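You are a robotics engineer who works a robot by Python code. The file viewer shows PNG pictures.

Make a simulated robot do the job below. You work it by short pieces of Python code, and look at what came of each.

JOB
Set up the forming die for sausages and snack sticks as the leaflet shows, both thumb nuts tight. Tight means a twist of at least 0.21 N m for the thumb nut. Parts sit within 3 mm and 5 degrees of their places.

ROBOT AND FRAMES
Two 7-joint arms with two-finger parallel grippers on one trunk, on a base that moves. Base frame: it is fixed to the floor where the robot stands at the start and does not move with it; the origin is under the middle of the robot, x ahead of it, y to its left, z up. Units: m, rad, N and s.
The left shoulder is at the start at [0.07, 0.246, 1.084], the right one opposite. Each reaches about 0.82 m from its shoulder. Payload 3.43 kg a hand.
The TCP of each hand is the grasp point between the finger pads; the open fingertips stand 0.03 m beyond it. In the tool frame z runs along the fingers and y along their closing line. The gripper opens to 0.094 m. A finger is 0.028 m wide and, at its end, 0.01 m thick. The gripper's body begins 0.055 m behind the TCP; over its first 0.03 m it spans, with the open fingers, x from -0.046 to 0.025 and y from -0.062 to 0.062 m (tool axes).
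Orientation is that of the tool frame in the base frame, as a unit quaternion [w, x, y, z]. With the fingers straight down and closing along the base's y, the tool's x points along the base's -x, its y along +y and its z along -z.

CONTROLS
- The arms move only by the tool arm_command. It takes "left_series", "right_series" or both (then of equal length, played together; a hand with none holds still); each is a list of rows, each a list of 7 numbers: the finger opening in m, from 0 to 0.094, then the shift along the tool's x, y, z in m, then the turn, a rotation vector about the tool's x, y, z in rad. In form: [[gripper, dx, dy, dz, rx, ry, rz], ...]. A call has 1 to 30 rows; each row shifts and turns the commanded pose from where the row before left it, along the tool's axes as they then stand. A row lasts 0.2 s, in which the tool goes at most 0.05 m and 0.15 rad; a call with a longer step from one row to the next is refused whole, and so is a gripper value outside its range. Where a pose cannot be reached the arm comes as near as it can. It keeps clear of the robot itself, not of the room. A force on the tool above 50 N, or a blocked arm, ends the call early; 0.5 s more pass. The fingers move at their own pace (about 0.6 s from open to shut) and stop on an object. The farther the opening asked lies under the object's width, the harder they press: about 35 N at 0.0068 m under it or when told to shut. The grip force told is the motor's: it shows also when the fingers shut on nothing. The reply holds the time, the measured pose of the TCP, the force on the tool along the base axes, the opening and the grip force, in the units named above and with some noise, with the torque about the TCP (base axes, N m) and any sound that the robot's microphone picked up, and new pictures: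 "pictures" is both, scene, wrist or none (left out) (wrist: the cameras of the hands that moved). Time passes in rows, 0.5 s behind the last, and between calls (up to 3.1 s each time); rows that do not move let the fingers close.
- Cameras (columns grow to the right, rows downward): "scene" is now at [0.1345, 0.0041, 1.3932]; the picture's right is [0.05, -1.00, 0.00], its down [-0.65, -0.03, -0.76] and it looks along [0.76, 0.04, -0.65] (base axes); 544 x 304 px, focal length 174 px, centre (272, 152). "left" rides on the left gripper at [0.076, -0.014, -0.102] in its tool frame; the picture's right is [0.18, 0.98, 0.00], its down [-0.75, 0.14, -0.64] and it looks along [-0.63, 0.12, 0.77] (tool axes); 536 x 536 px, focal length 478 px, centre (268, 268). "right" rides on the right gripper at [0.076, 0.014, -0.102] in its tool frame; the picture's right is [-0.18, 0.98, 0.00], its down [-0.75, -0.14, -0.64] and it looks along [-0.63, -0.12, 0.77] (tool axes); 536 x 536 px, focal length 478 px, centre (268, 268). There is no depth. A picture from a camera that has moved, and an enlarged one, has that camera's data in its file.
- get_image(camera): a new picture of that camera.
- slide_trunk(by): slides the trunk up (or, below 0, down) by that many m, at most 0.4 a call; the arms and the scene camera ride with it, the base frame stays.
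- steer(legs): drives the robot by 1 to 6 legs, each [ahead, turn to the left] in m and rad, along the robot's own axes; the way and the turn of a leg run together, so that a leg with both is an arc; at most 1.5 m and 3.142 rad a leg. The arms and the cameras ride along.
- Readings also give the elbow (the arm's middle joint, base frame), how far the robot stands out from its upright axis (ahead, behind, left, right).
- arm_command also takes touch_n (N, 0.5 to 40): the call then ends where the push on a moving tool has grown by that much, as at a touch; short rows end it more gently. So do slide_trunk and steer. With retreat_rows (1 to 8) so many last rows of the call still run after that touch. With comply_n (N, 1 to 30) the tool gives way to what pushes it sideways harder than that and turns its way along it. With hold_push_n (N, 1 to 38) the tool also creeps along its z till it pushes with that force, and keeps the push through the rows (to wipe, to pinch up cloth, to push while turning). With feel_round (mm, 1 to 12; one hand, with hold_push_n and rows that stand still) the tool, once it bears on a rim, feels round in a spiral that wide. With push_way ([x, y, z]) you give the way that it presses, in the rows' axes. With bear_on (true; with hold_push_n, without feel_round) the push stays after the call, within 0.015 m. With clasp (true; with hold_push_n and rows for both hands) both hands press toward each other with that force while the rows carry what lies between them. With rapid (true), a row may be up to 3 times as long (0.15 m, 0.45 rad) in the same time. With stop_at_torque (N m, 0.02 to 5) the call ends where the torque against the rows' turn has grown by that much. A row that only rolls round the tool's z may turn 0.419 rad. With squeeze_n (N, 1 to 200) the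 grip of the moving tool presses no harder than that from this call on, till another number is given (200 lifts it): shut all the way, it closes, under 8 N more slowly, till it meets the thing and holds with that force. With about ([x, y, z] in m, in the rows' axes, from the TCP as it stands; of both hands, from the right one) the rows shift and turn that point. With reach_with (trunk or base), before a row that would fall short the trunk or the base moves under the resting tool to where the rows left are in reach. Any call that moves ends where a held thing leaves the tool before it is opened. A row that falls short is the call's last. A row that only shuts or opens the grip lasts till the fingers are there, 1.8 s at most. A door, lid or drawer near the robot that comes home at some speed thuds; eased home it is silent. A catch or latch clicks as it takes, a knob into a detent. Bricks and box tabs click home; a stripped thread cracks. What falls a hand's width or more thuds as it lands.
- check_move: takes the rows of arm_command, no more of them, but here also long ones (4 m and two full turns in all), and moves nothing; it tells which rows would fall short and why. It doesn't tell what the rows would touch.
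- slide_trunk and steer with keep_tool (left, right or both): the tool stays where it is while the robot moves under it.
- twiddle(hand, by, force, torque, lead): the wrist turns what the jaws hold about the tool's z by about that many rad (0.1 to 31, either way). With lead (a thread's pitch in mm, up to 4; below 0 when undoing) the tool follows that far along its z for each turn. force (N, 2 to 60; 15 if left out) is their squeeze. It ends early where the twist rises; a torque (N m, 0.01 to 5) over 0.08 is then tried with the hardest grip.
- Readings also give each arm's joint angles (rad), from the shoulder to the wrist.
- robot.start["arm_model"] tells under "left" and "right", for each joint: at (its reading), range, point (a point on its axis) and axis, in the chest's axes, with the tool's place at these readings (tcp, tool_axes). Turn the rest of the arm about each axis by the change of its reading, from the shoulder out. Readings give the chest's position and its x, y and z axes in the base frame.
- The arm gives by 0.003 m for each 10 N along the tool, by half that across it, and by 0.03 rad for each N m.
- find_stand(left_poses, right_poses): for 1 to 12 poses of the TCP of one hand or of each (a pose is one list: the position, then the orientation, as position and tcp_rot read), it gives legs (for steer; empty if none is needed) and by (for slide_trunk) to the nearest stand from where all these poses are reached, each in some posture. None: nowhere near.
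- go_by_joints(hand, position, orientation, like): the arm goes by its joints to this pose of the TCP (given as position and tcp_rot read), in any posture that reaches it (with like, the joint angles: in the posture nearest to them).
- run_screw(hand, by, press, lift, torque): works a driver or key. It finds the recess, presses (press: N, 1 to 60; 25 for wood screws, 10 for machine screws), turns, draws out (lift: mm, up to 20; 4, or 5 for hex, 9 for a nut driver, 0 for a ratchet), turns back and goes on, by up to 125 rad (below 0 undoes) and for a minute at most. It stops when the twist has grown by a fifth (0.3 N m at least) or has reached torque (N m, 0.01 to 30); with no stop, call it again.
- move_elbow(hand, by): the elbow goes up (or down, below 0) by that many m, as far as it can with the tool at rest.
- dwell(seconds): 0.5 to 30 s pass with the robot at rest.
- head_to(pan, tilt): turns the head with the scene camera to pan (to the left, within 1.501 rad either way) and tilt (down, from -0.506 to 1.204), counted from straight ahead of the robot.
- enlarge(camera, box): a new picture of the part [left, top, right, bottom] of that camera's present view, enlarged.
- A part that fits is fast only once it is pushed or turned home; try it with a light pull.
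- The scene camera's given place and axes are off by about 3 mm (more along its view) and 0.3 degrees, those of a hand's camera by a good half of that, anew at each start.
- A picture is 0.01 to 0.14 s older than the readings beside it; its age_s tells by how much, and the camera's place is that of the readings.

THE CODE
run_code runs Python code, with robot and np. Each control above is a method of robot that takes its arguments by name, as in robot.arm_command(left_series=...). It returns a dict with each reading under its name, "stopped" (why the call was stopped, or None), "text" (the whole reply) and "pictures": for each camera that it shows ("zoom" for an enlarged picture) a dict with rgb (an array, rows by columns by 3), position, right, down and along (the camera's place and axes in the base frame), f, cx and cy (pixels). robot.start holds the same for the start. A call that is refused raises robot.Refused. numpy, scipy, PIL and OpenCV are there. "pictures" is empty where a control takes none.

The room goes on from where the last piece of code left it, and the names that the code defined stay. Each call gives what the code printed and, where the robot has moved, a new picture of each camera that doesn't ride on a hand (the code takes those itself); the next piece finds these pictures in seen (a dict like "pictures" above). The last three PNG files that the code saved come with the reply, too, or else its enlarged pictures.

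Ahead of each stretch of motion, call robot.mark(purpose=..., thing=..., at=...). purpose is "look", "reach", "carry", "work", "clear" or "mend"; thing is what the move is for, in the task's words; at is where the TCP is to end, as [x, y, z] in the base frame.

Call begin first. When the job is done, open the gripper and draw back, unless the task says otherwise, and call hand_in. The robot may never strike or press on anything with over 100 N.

Request:
begin()

```text
The code runs in /workdir/runs/start0.
clock: 0.0
left_position: [0.4756, 0.3193, 1.1375]
left_tcp_rot: [0.0, 0.0, 1.0, 0.0]
left_force: [0.0, 0.2, -0.3]
left_moment: [0.0, -0.02, 0.01]
left_width: 0.0939
left_grip_force: 0.1
left_joint angles: [2.95, -0.075, -0.269, 1.599, 0.621, -1.649, 0.22]
left_elbow: [0.1531, 0.2302, 1.3632]
right_position: [0.3498, -0.0814, 1.1569]
right_tcp_rot: [0.0, 0.0, 1.0, 0.0]
right_force: [-0.5, 1.3, -0.3]
right_moment: [-0.03, -0.01, 0.03]
right_width: 0.0937
right_grip_force: 0.0
right_joint angles: [2.96, 0.415, 0.881, 1.881, 0.15, -1.784, 1.48]
right_elbow: [0.1385, -0.3427, 1.3475]
trunk travel left (down, up): [-0.664, 0.176]
robot x, y, heading: [-0.0023, 0.0005, 0.003]
stands out: [0.524, 0.272, 0.382, 0.415]
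chest position: [0.0013, 0.0002, 1.0833]
chest axes: [[1.0, 0.0, -0.0001], [0.0, 1.0, 0.0], [0.0001, 0.0, 1.0]]
head pan, tilt: [0.047, 0.714]
at 0 s; pictures: scene
```

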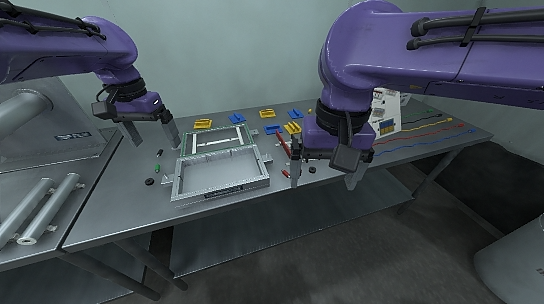

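```python
from PIL import Image
import json
print(robot.start.keys())
print({k:v for k,v in robot.start.items() if k not in('pictures',)})
def save(p,name):
    Image.fromarray(np.asarray(p['rgb']).astype(np.uint8)).save(name)
r=robot.enlarge(camera='scene',box=[140,95,320,215]); save(r['pictures']['zoom'],'a.png'); print(r['text']); print(r['pictures']['zoom']['rgb'].shape)
r=robot.enlarge(camera='scene',box=[350,75,440,150]); save(r['pictures']['zoom'],'b.png')
r=robot.get_image(camera='right'); print(r['text']); save(r['pictures']['right'],'c.png')
```

```text
dict_keys(['stopped', 'text', 'clock', 'left_position', 'left_tcp_rot', 'left_force', 'left_moment', 'left_width', 'left_grip_force', 'left_joint angles', 'left_elbow', 'right_position', 'right_tcp_rot', 'right_force', 'right_moment', 'right_width', 'right_grip_force', 'right_joint angles', 'right_elbow', 'trunk travel left (down, up)', 'robot x, y, heading', 'stands out', 'chest position', 'chest axes', 'head pan, tilt', 'pictures', 'arm_model'])
{'stopped': None, 'text': 'clock: 0.0\nleft_position: [0.4756, 0.3193, 1.1375]\nleft_tcp_rot: [0.0, 0.0, 1.0, 0.0]\nleft_force: [0.0, 0.2, -0.3]\nleft_moment: [0.0, -0.02, 0.01]\nleft_width: 0.0939\nleft_grip_force: 0.1\nleft_joint angles: [2.95, -0.075, -0.269, 1.599, 0.621, -1.649, 0.22]\nleft_elbow: [0.1531, 0.2302, 1.3632]\nright_position: [0.3498, -0.0814, 1.1569]\nright_tcp_rot: [0.0, 0.0, 1.0, 0.0]\nright_force: [-0.5, 1.3, -0.3]\nright_moment: [-0.03, -0.01, 0.03]\nright_width: 0.0937\nright_grip_force: 0.0\nright_joint angles: [2.96, 0.415, 0.881, 1.881, 0.15, -1.784, 1.48]\nright_elbow: [0.1385, -0.3427, 1.3475]\ntrunk travel left (down, up): [-0.664, 0.176]\nrobot x, y, heading: [-0.0023, 0.0005, 0.003]\nstands out: [0.524, 0.272, 0.382, 0.415]\nchest position: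 [0.0013, 0.0002, 1.0833]\nchest axes: [[1.0, 0.0, -0.0001], [0.0, 1.0, 0.0], [0.0001, 0.0, 1.0]]\nhead pan, tilt: [0.047, 0.714]', 'clock': 0.0, 'left_position': [0.4756, 0.3193, 1.1375], 'left_tcp_rot': [0.0, 0.0, 1.0, 0.0], 'left_force': [0.0, 0.2, -0.3], 'left_moment': [0.0, -0.02, 0.01], 'left_width': 0.0939, 'left_grip_force': 0.1, 'left_joint angles': [2.95, -0.075, -0.269, 1.599, 0.621, -1.649, 0.22], 'left_elbow': [0.1531, 0.2302, 1.3632], 'right_position': [0.3498, -0.0814, 1.1569], 'right_tcp_rot': [0.0, 0.0, 1.0, 0.0], 'right_force': [-0.5, 1.3, -0.3], 'right_moment': [-0.03, -0.01, 0.03], 'right_width': 0.0937, 'right_grip_force': 0.0, 'right_joint angles': [2.96, 0.415, 0.881, 1.881, 0.15, -1.784, 1.48], 'right_elbow': [0.1385, -0.3427, 1.3475], 'trunk travel left (down, up)': [-0.664, 0.176], 'robot x, y, heading': [-0.0023, 0.0005, 0.003], 'stands out': [0.524, 0.272, 0.382, 0.415], 'chest position': [0.0013, 0.0002, 1.0833], 'chest axes': [[1.0, 0.0, -0.0001], [0.0, 1.0, 0.0], [0.0001, 0.0, 1.0]], 'head pan, tilt': [0.047, 0.714], 'arm_model': {'left': {'at': [2.94978, -0.07505, -0.26948, 1.59802, 0.62046, -1.64916, 0.22026], 'range': [[-1.15192, 2.96706], [-0.40143, 2.56563], [-2.56563, 2.56563], [0.03491, 2.51327], [-2.86234, 2.86234], [-2.86234, 2.86234], [-3.00197, 3.00197]], 'point': [[0.0699, 0.177, 0.0001], [0.0699, 0.2462, 0.0001], [0.0864, 0.2397, 0.0851], [0.153, 0.2324, 0.2787], [0.2605, 0.259, 0.2872], [0.4754, 0.3198, 0.2438], [0.4754, 0.3198, 0.1888]], 'axis': [[0.0, -1.0, 0.0], [-0.9817, 0.0, 0.1904], [-0.1899, 0.0751, -0.9789], [-0.2476, 0.9612, 0.1218], [-0.9446, -0.2674, 0.1905], [-0.1895, -0.8451, 0.4999], [-0.0011, 0.0, 1.0]], 'slides': [False, False, False, False, False, False, False], 'tcp': [0.4756, 0.3198, 0.0538], 'tool_axes': [[-1.0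, -0.0002, -0.0011], [-0.0002, 1.0, 0.0], [0.0011, 0.0, -1.0]]}, 'right': {'at': [2.96008, 0.41609, 0.88139, 1.88077, 0.14992, -1.78373, 1.48021], 'range': [[-1.15192, 2.96706], [-0.40143, 2.56563], [-2.56563, 2.56563], [0.03491, 2.51327], [-2.86234, 2.86234], [-2.86234, 2.86234], [-3.00197, 3.00197]], 'point': [[0.0699, -0.1771, 0.0001], [0.0699, -0.2463, 0.0001], [0.0842, -0.2814, 0.0782], [0.1379, -0.3424, 0.2662], [0.2128, -0.2623, 0.2836], [0.3491, -0.0814, 0.2628], [0.3491, -0.0814, 0.2078]], 'axis': [[0.0, -1.0, 0.0], [0.9836, 0.0, -0.1804], [0.165, -0.4042, 0.8996], [-0.7126, 0.5818, 0.3921], [0.599, 0.7955, -0.0916], [0.8625, -0.0783, -0.5], [0.0002, 0.0, -1.0]], 'slides': [False, False, False, False, False, False, False], 'tcp': [0.3491, -0.0814, 0.0728], 'tool_axes': [[-1.0, 0.0, -0.0002], [0.0, 1.0, 0.0], [0.0002, 0.0, -1.0]]}}}
2.53 times; it has an f, cx and cy of its own
(304, 544, 3)
taken
at 0 s; pictures: a.png, b.png, c.png
```

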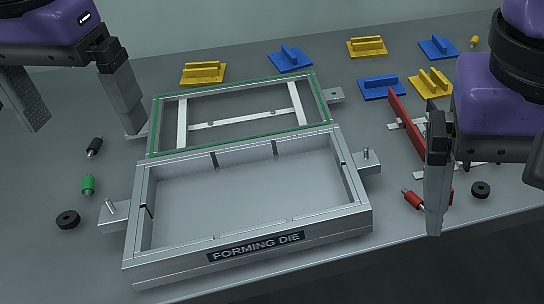

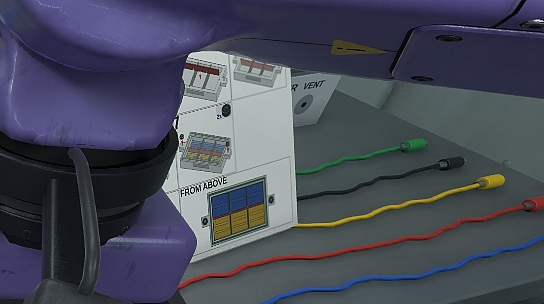

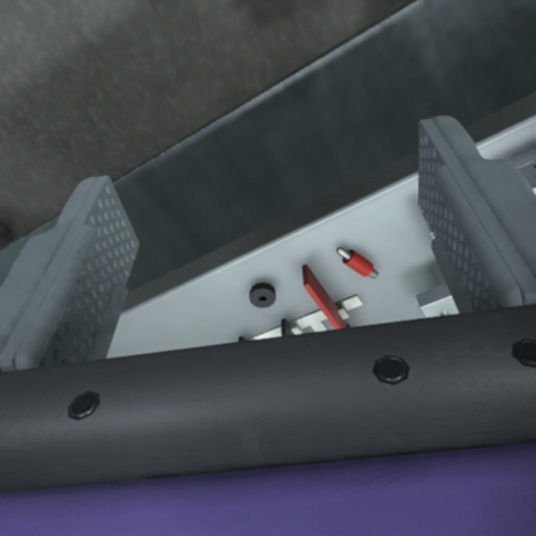

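```python
r=robot.get_image(camera='left'); save(r['pictures']['left'],'a.png')
r=robot.get_image(camera='scene'); p=r['pictures']['scene']; print({k:v for k,v in p.items() if k!='rgb'})
Image.fromarray(p['rgb']).resize((1632,912),Image.LANCZOS).save('b.png')
r=robot.enlarge(camera='scene',box=[240,100,330,150]); save(r['pictures']['zoom'],'c.png');print({k:v for k,v in r['pictures']['zoom'].items() if k!='rgb'})
```

```text
{'position': array([0.1345, 0.0041, 1.3932]), 'right': array([ 0.0476, -0.9989,  0.    ]), 'down': array([-0.6535, -0.0312, -0.7563]), 'along': array([ 0.7554,  0.036 , -0.6542]), 'f': 173.7, 'cx': 272.0, 'cy': 152.0, 'age_s': 0.026}
{'position': array([0.1345, 0.0041, 1.3932]), 'right': array([ 0.0476, -0.9989,  0.    ]), 'down': array([-0.6535, -0.0312, -0.7563]), 'along': array([ 0.7554,  0.036 , -0.6542]), 'f': 1050.1, 'cx': 193.4, 'cy': 315.2, 'age_s': 0.026}
at 0 s; pictures: a.png, b.png, c.png
```

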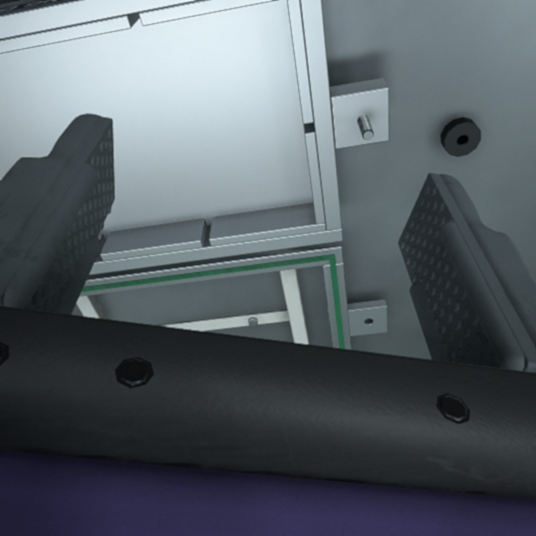

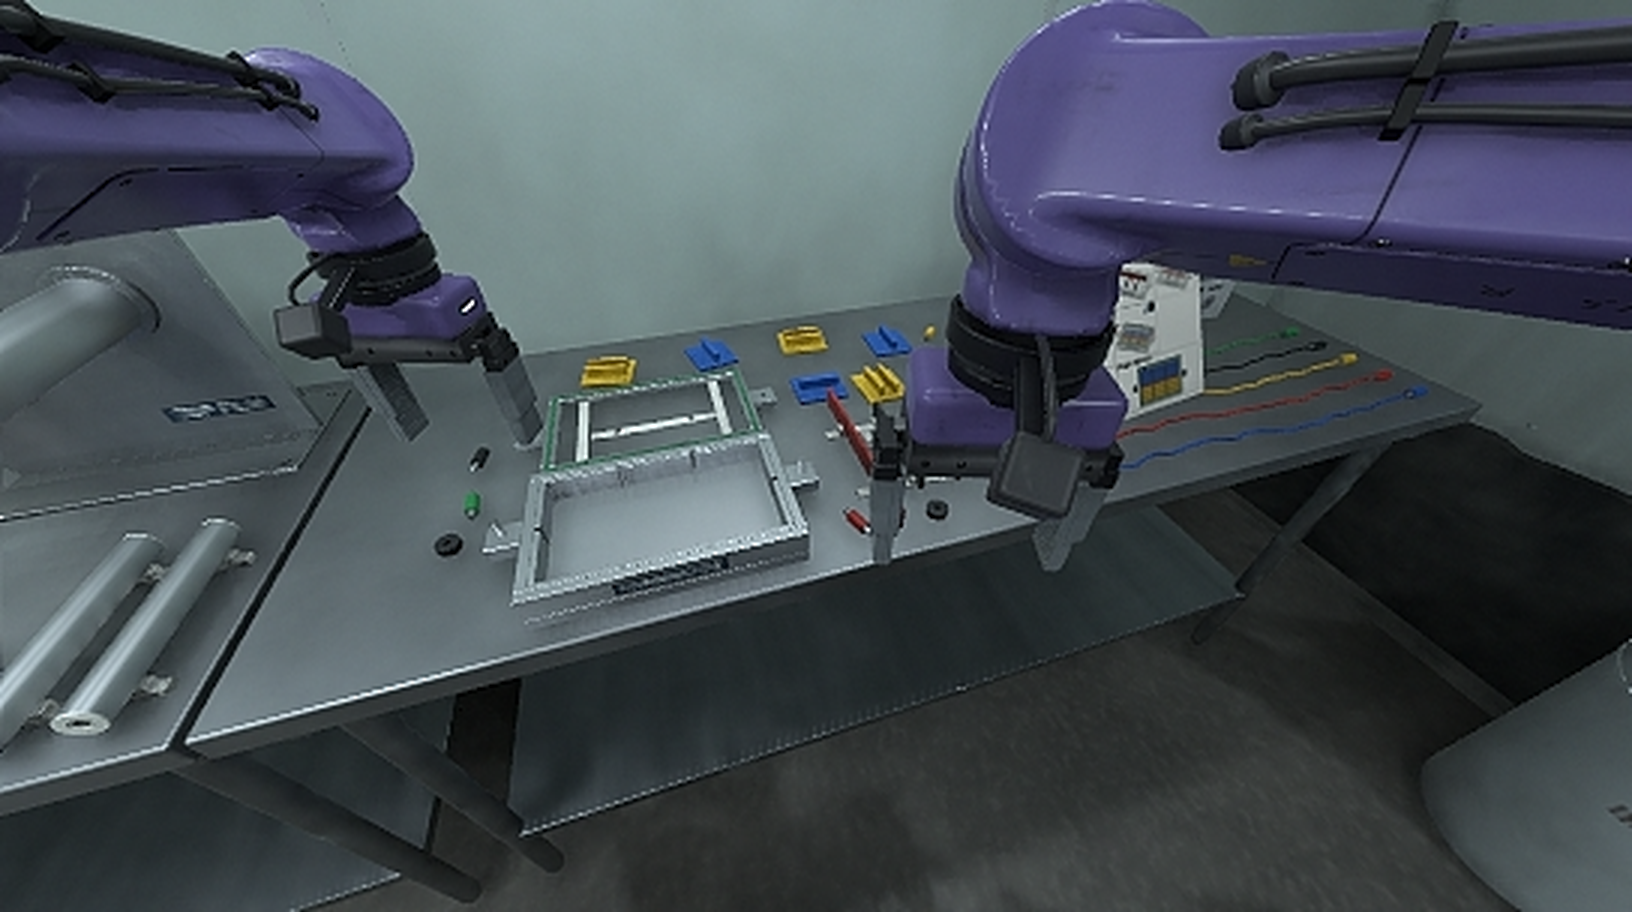

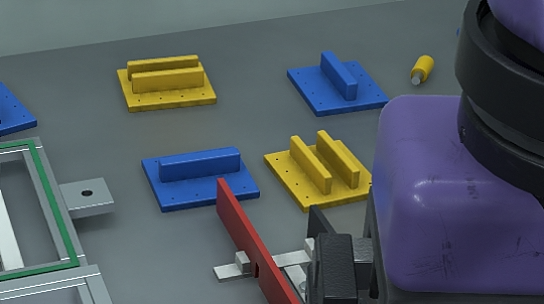

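```python
import cv2
from scipy.spatial.transform import Rotation as Rot
from PIL import ImageDraw
np.set_printoptions(precision=4,suppress=True,linewidth=160)
def ray(p,u,v):
    d=np.array(p['along'])+np.array(p['right'])*(u-p['cx'])/p['f']+np.array(p['down'])*(v-p['cy'])/p['f']
    return np.array(p['position'],float),d/np.linalg.norm(d)
def onz(p,u,v,z):
    o,d=ray(p,u,v); return o+d*(z-o[2])/d[2]
def proj(p,X):
    X=np.asarray(X,float)-np.array(p['position'])
    z=X@np.array(p['along'])
    return np.stack([p['cx']+p['f']*(X@np.array(p['right']))/z,p['cy']+p['f']*(X@np.array(p['down']))/z],-1)
def tri(obs):
    A=np.zeros((3,3));b=np.zeros(3);R=[]
    for p,u,v in obs:
        o,d=ray(p,u,v);M=np.eye(3)-np.outer(d,d);A+=M;b+=M@o;R.append((o,M))
    X=np.linalg.solve(A,b)
    return X,[float(np.linalg.norm(M@(X-o))) for o,M in R]
def zoom(cam,box):
    return robot.enlarge(camera=cam,box=[int(b) for b in box])['pictures']['zoom']
def pic(cam):
    return robot.get_image(camera=cam)['pictures'][cam]
def up(p,name,s=2,grid=None):
    im=Image.fromarray(np.asarray(p['rgb']).astype(np.uint8)); im=im.resize((int(im.width*s),int(im.height*s)),Image.BICUBIC)
    im.save(name)
def mosaic(cam,box,k=6):
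    # stitched sharp picture of a box of the camera at k times
    p0=pic(cam); H,W=p0['rgb'].shape[:2]
    tw,th=int(W/k),int(H/k)
    l,t,r,b=box
    out=np.zeros((int((b-t)*k),int((r-l)*k),3),np.uint8)
    P=dict(p0); P['f']=p0['f']*k; P['cx']=(p0['cx']-l)*k; P['cy']=(p0['cy']-t)*k
    y=t
    while y<b:
        x=l
        while x<r:
            x0=min(x,W-tw);y0=min(y,H-th)
            z=zoom(cam,[x0,y0,x0+tw,y0+th])
            s=P['f']/z['f']
            M=np.array([[s,0,P['cx']-s*z['cx']+0.5*s-0.5],[0,s,P['cy']-s*z['cy']+0.5*s-0.5]])
            w=cv2.warpAffine(np.asarray(z['rgb']).astype(np.uint8),M,(out.shape[1],out.shape[0]),flags=cv2.INTER_CUBIC,borderMode=cv2.BORDER_REPLICATE)
            m=cv2.warpAffine(np.ones(z['rgb'].shape[:2],np.uint8),M,(out.shape[1],out.shape[0]),flags=cv2.INTER_NEAREST)
            out[m>0]=w[m>0]
            x+=tw-2
        y+=th-2
    P['rgb']=out
    return P
S0=mosaic('scene',[135,95,335,220],6); save(S0,'a.png')
L0=mosaic('left',[0,0,536,380],3); save(L0,'b.png')
R0=mosaic('right',[200,200,460,360],4); save(R0,'c.png')
```

```text
at 0 s; pictures: a.png, b.png, c.png
```

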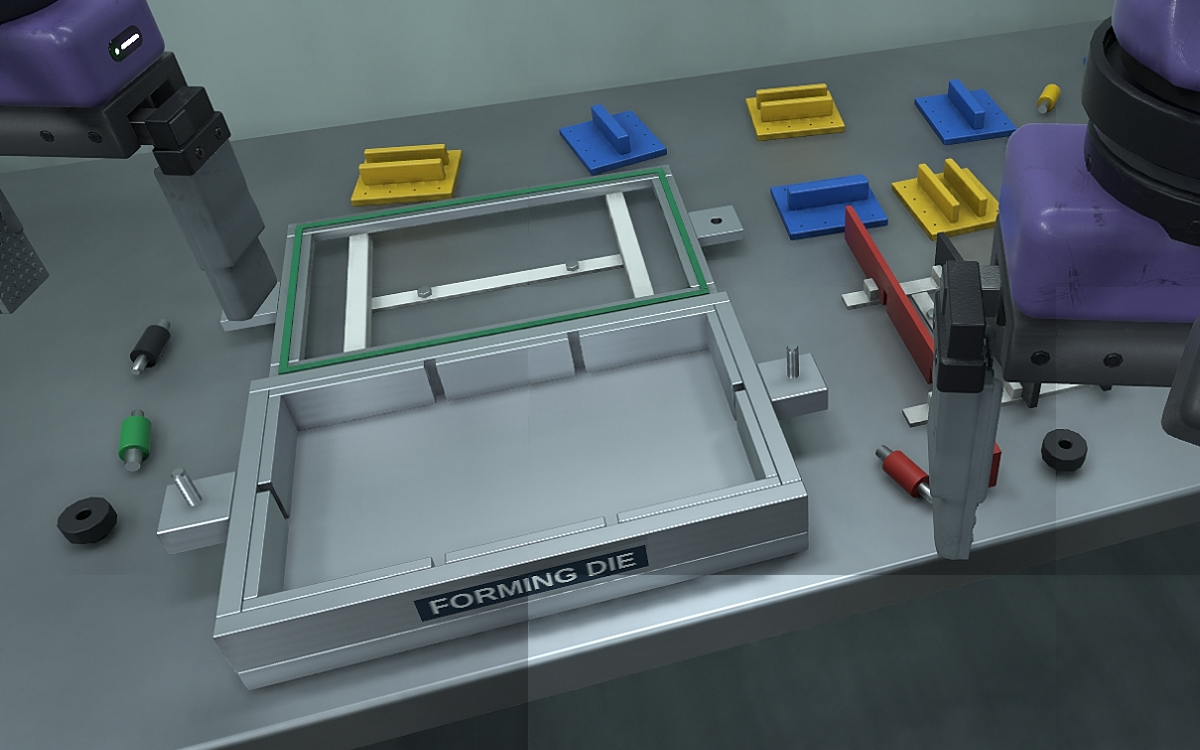

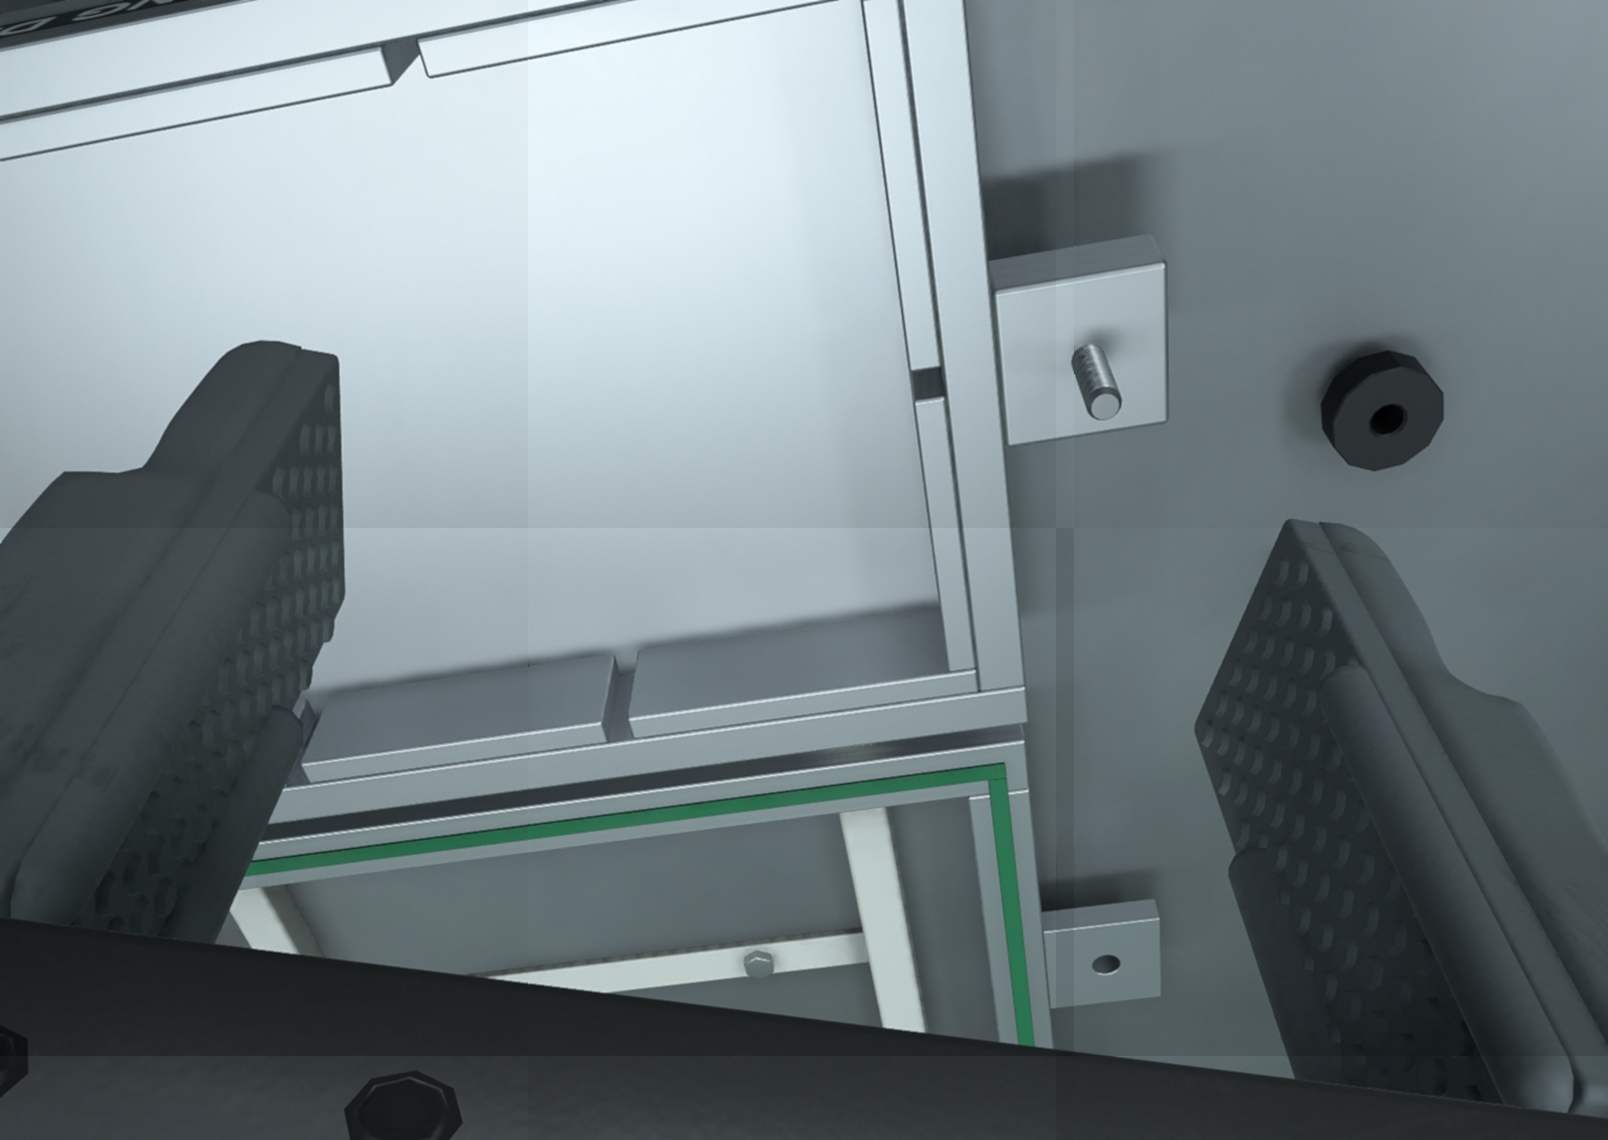

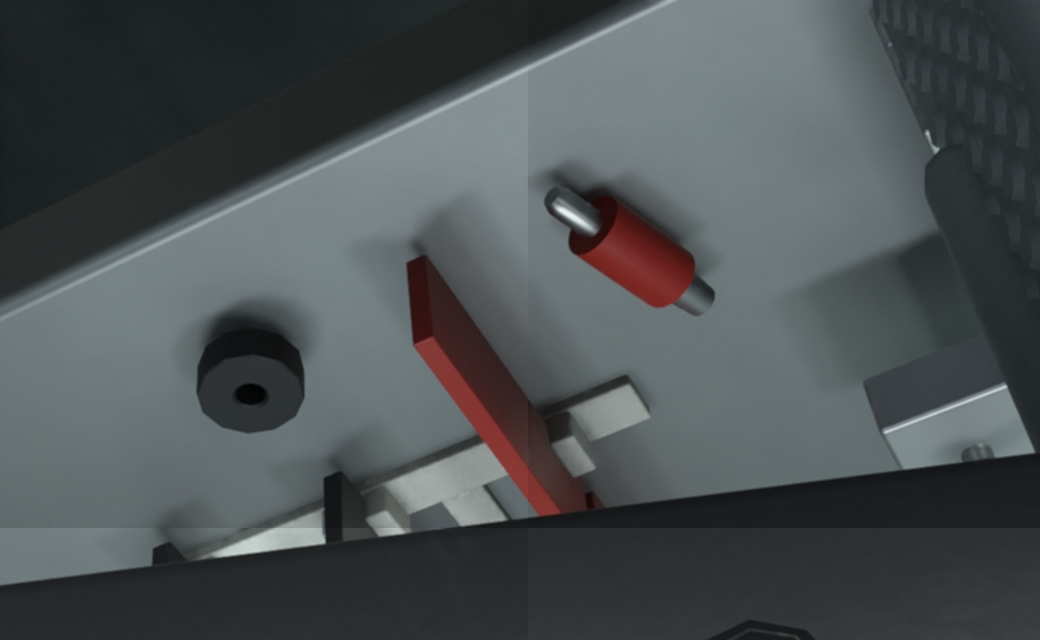

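```python
print('nutL top',tri([(S0,86.5,514),(L0,1386,418)]))
print('studL top',tri([(S0,177,473),(L0,1105,405)]))
print('lugL front outer',tri([(S0,157,533),(L0,1166,263)]))
print('lugL back outer',tri([(S0,165,486),(L0,1167,421)]))
print('die back-left top',tri([(S0,251,381),(L0,1026,722)]))
print('frame green FL outer',tri([(S0,279,374),(L0,1004,763)]))
print('nutR top',tri([(S0,1066,444),(R0,251,394)]))
print('lugR front outer',tri([(S0,828,388),(R0,883,432)]))
print('red front top',tri([(S0,1000,447),(R0,414,346)]))
```

```text
nutL top (array([0.5353, 0.4854, 0.8842]), [0.000613815602341431, 0.0006138156023415421])
studL top (array([0.5209, 0.3944, 0.9435]), [6.828288808964568e-06, 6.8282888088552386e-06])
lugL front outer (array([0.4972, 0.4047, 0.9178]), [0.0002940727626968365, 0.00029407276269680696])
lugL back outer (array([0.532 , 0.4177, 0.9186]), [0.0002077435204707227, 0.00020774352047073135])
die back-left top (array([0.6254, 0.41  , 0.9173]), [0.00046177752189122573, 0.00046177752189124584])
frame green FL outer (array([0.661 , 0.4165, 0.8903]), [0.0007452385508242137, 0.0007452385508242492])
nutR top (array([ 0.64  , -0.1412,  0.8672]), [0.0014902617137748926, 0.0014902617137748445])
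lugR front outer (array([0.6483, 0.0245, 0.9051]), [0.0014686525251660267, 0.001468652525166215])
red front top (array([ 0.613 , -0.0916,  0.8883]), [0.0028724478251665447, 0.002872447825166383])
at 0 s; pictures: none, as the robot has not moved
```

```python
ST=dict(robot.start)
def upd(r):
    for k,v in r.items():
        if k not in('pictures',): ST[k]=v
    return r
def q2R(q): return Rot.from_quat([q[1],q[2],q[3],q[0]])
def R2q(R):
    q=R.as_quat(); return [float(q[3]),float(q[0]),float(q[1]),float(q[2])]
def pose(h): return np.array(ST[h+'_position'],float),q2R(ST[h+'_tcp_rot'])
RD=q2R([0,0,1,0])
def down(yaw): return Rot.from_euler('z',yaw)*RD
GR={'left':0.094,'right':0.094}
def rows_from(p0,R0,traj):
    rows=[];p,R=np.array(p0),R0
    for g,p1,R1 in traj:
        d=R.inv().apply(p1-p); w=(R.inv()*R1).as_rotvec()
        rows.append([float(np.clip(g,0,0.094))]+[float(x) for x in d]+[float(x) for x in w]); p,R=np.array(p1),R1
    return rows
def plan(p0,R0,g0,wps,v=0.04,w=0.13,blend=0.03,ease=(True,True),nmin=2):
    # wps: list of (pos,R or None,grip or None); smooth path with rounded corners and eased ends
    P=[np.array(p0,float)];Rs=[R0];G=[g0]
    for wp in wps:
        P.append(np.array(wp[0],float)); Rs.append(wp[1] if len(wp)>1 and wp[1] is not None else Rs[-1]); G.append(wp[2] if len(wp)>2 and wp[2] is not None else G[-1])
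    L=[max(np.linalg.norm(P[i+1]-P[i])/v,(Rs[i].inv()*Rs[i+1]).magnitude()/w,1e-3) for i in range(len(P)-1)]
    C=np.r_[0,np.cumsum(L)]
    def lin(s):
        i=int(np.clip(np.searchsorted(C,s,side='right')-1,0,len(L)-1)); t=np.clip((s-C[i])/L[i],0,1)
        return P[i]+t*(P[i+1]-P[i]),Rs[i]*Rot.from_rotvec(t*(Rs[i].inv()*Rs[i+1]).as_rotvec()),G[i+1]
    def at(s):
        p,R,g=lin(s)
        for i in range(1,len(P)-1):
            b=min(blend/v,L[i-1]/2,L[i]/2)
            if abs(s-C[i])<b:
                t=(s-C[i]+b)/(2*b); a=lin(C[i]-b)[0]; c=lin(C[i]+b)[0]
                p=(1-t)**2*a+2*t*(1-t)*P[i]+t*t*c
        return g,p,R
    n=nmin
    while True:
        sp=np.ones(n)
        for k,fv in enumerate([0.35,0.7]):
            if k<n:
                if ease[0]: sp[k]=min(sp[k],fv)
                if ease[1]: sp[n-1-k]=min(sp[n-1-k],fv)
        if sp.sum()>=C[-1]: break
        n+=1
    ss=np.cumsum(sp)/sp.sum()*C[-1]
    return [at(s) for s in ss]
def brief(r,h):
    p,R=pose(h); z=R.apply([0,0,1]); y=R.apply([0,1,0])
    print(h,'t',r.get('clock'),'p',p,'yaw %.2f'%np.degrees(np.arctan2(-y[0],y[1])),'z',z,'w',r.get(h+'_width'),'gf',r.get(h+'_grip_force'),'F',r.get(h+'_force'),'M',r.get(h+'_moment'),'stopped',r['stopped'])
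    known=('clock','left_','right_','trunk travel','robot x','stands out','chest','head pan')
    ex=[l for l in r['text'].split('\n') if not l.startswith(known)]
    if ex: print('   ',ex)
def mkrows(h,wps,**k):
    p0,R0=pose(h); return rows_from(p0,R0,plan(p0,R0,GR[h],wps,**k))
def run(h,rows,**kw):
    for i in range(0,len(rows),30):
        r=upd(robot.arm_command(**{h+'_series':rows[i:i+30]},**kw)); GR[h]=rows[min(i+29,len(rows)-1)][0]
        if r['stopped']: break
    brief(r,h); return r
def move(h,wps,v=0.04,w=0.13,blend=0.03,ease=(True,True),**kw):
    return run(h,mkrows(h,wps,v=v,w=w,blend=blend,ease=ease),**kw)
def chk(h,wps,**k):
    rows=mkrows(h,wps,**k)
    if len(rows)>30: rows=mkrows(h,wps,v=0.1,w=0.35)
    r=robot.check_move(**{h+'_series':rows}); print(len(rows),r['text']); return r
wp=[([0.39,-0.33,1.157],None,None)]
r=chk('right',wp)
print(r.keys())
```

```text
9 every row is in reach
dict_keys(['stopped', 'text', 'every row is in reach', 'pictures'])
at 0 s; pictures: scene
```

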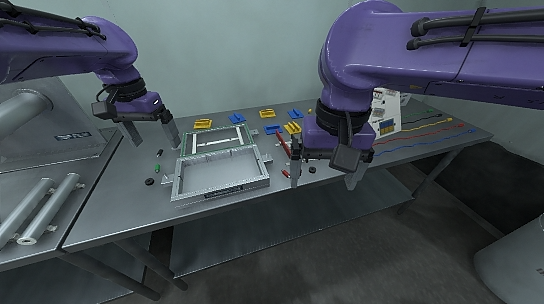

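```python
robot.mark(purpose='look',thing='leaflet',at=[0.39,-0.33,1.157])
r=move('right',wp)
S1=mosaic('scene',[255,60,435,200],6); save(S1,'a.png')
```

```text
right t 2.2 p [ 0.3894 -0.3297  1.1556] yaw -0.00 z [ 0.     0.002 -1.   ] w 0.0937 gf 0.0 F [-0.2, -0.2, 0.3] M [-0.03, 0.01, 0.01] stopped None
    ["right joints allow a turn about the tool's z of: [1.396, -5.061]"]
at 2 s; pictures: scene, a.png
```

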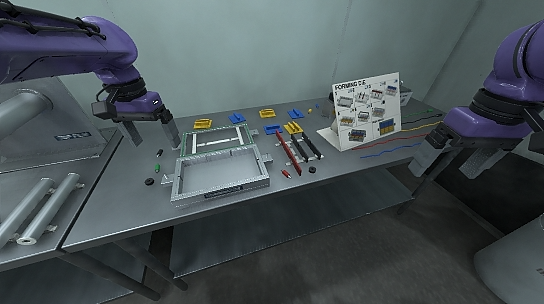

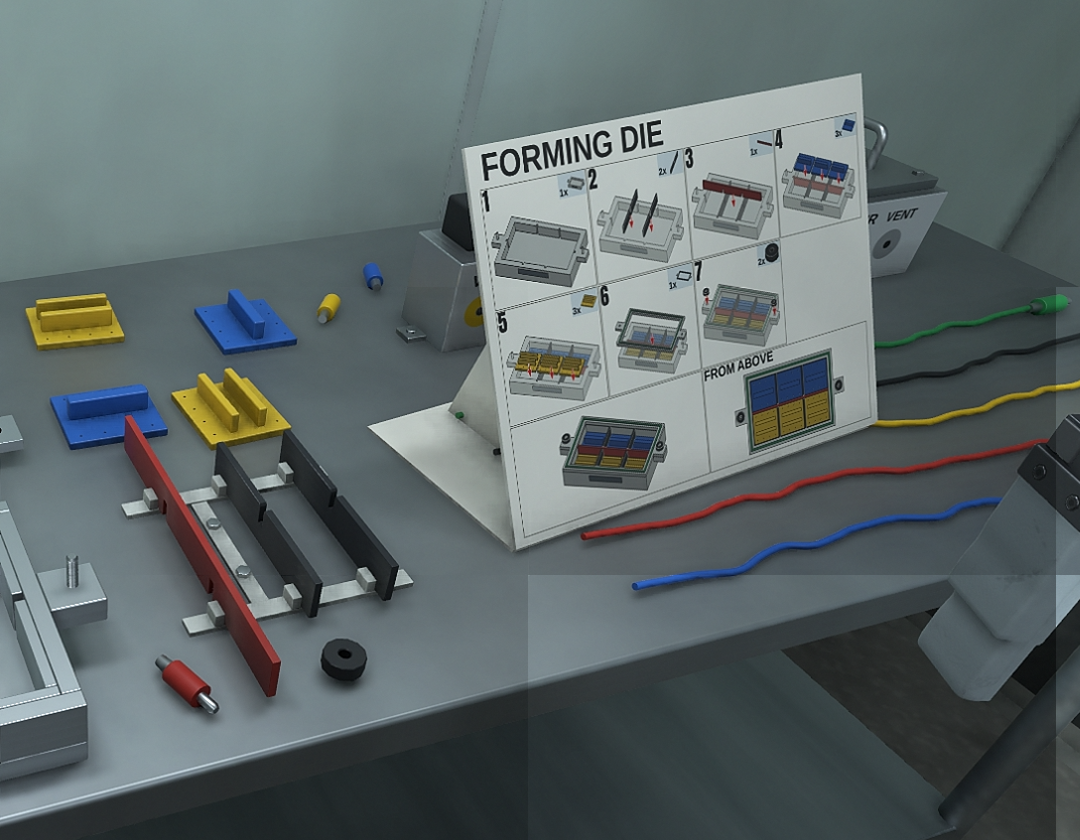

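```python
acc=[]
for i in range(8):
    z=mosaic('scene',[326,68,406,156],6); acc.append(z['rgb'].astype(float))
A=np.mean(acc,0)
ox,oy=(326-255)*6,(68-60)*6
src=np.float32([[463-ox,148-oy],[861-ox,73-oy],[876-ox,425-oy],[514-ox,550-oy]])
W,H=1800,1500
M=cv2.getPerspectiveTransform(src,np.float32([[0,0],[W,0],[W,H],[0,H]]))
out=cv2.warpPerspective(A,M,(W,H),flags=cv2.INTER_CUBIC)
Image.fromarray(np.clip(out*1.3,0,255).astype(np.uint8)).save('a.png')
z=zoom('scene',[370,114,402,138]); up(z,'b.png',2); print(z['f'])
```

```text
2200.6
at 2 s; pictures: a.png, b.png
```

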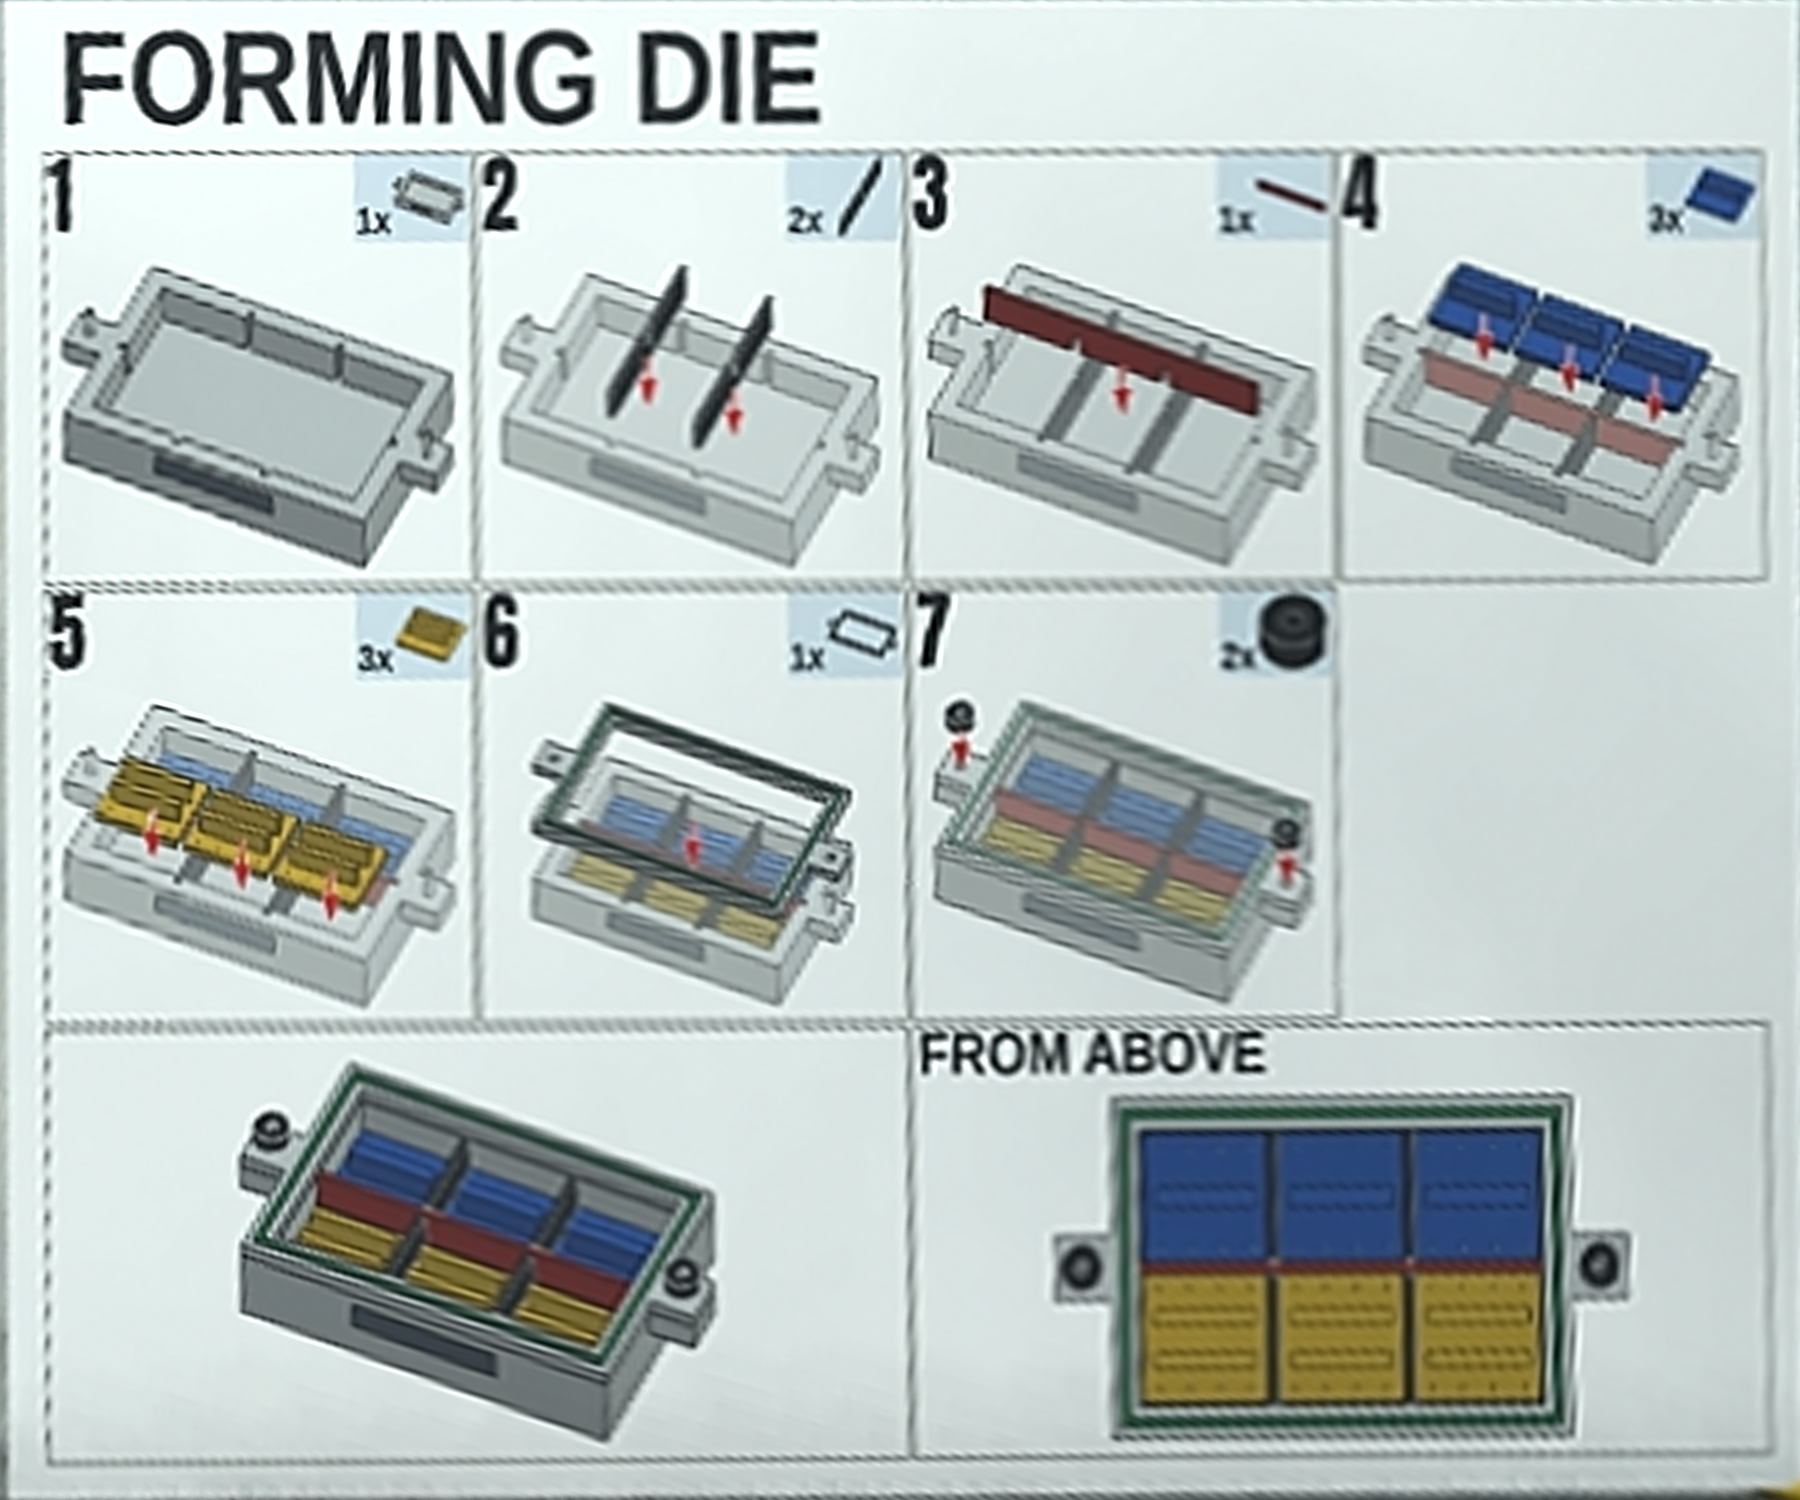

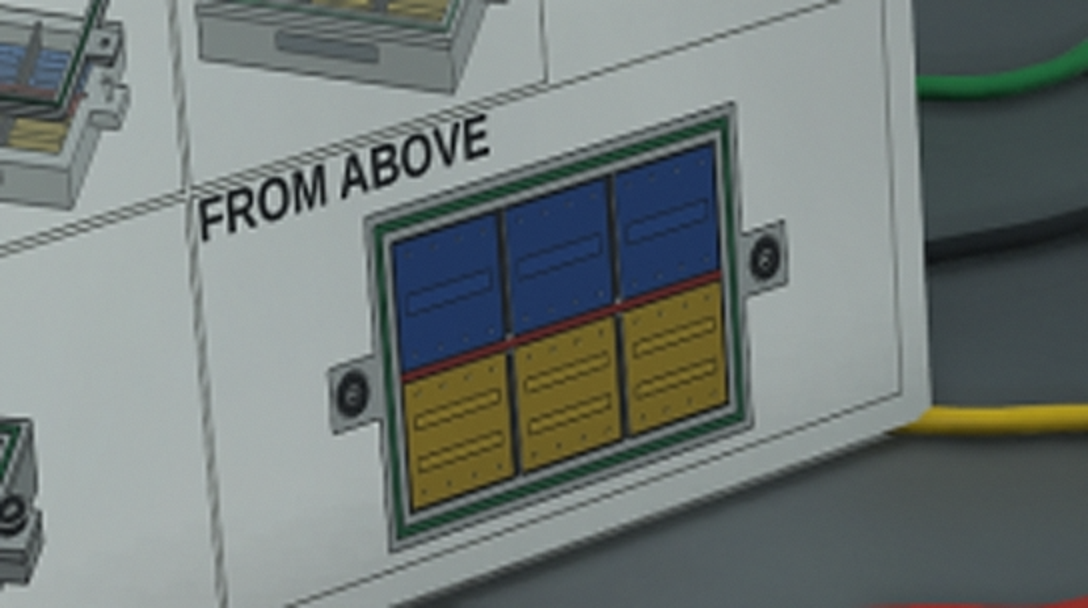

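```python
S2=mosaic('scene',[125,90,345,225],6); save(S2,'a.png')
zt=0.917
c=[onz(S0,u,v,zt) for u,v in [(213,638),(807,495),(727,292),(251,381)]]
print(np.array(c)); c=np.array(c)
print([np.linalg.norm(c[i]-c[(i+1)%4]) for i in range(4)])
print([np.degrees(np.arctan2(*(c[(i+1)%4]-c[i])[[1,0]])) for i in range(4)])
DC=c.mean(0); print(DC)
TH=np.radians(21.5)
def T2B(u,v,z): return np.array([DC[0]+u*np.cos(TH)-v*np.sin(TH),DC[1]+u*np.sin(TH)+v*np.cos(TH),z])
def B2T(X):
    d=np.asarray(X,float)[:2]-DC[:2]; return np.array([d[0]*np.cos(TH)+d[1]*np.sin(TH),-d[0]*np.sin(TH)+d[1]*np.cos(TH),X[2]])
def ortho(p,z,ur,vr,res,name=None,step=0.05,gain=1.0):
    us=np.arange(ur[1],ur[0],-res); vs=np.arange(vr[1],vr[0],-res)
    U,V=np.meshgrid(us,vs,indexing='ij')
    X=np.stack([DC[0]+U*np.cos(TH)-V*np.sin(TH),DC[1]+U*np.sin(TH)+V*np.cos(TH),np.full_like(U,z)],-1)
    uv=(proj(p,X)-0.5).astype(np.float32)
    im=cv2.remap(np.asarray(p['rgb']).astype(np.uint8),uv[...,0],uv[...,1],cv2.INTER_CUBIC)
    if gain!=1: im=np.clip(im.astype(float)*gain,0,255).astype(np.uint8)
    I=Image.fromarray(im)
    if step:
        d=ImageDraw.Draw(I,'RGBA')
        for u in np.arange(np.ceil(ur[0]/step)*step,ur[1],step):
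            y=(ur[1]-u)/res; d.line([(0,y),(I.width,y)],fill=(255,255,0,70)); d.text((2,y),'%.3f'%u,fill=(255,0,255))
        for v in np.arange(np.ceil(vr[0]/step)*step,vr[1],step):
            x=(vr[1]-v)/res; d.line([(x,0),(x,I.height)],fill=(255,255,0,70)); d.text((x+2,2),'%.3f'%v,fill=(255,0,255))
    if name: I.save(name)
    return I
ortho(S2,0.875,(-0.2,0.5),(-0.6,0.4),0.0006,'b.png')
print(B2T([0,0,0]))
```

```text
[[0.4315 0.3388 0.917 ]
 [0.5445 0.0326 0.917 ]
 [0.7375 0.1032 0.917 ]
 [0.6263 0.4103 0.917 ]]
[np.float64(0.326399797318851), np.float64(0.20551011681500952), np.float64(0.32658789989700604), np.float64(0.2074868579460524)]
[np.float64(-69.75280011080419), np.float64(20.08307338948568), np.float64(109.90032511973004), np.float64(-159.86507257134437)]
[0.5849 0.2212 0.917 ]
[-0.6253  0.0086  0.    ]
at 2 s; pictures: a.png, b.png
```

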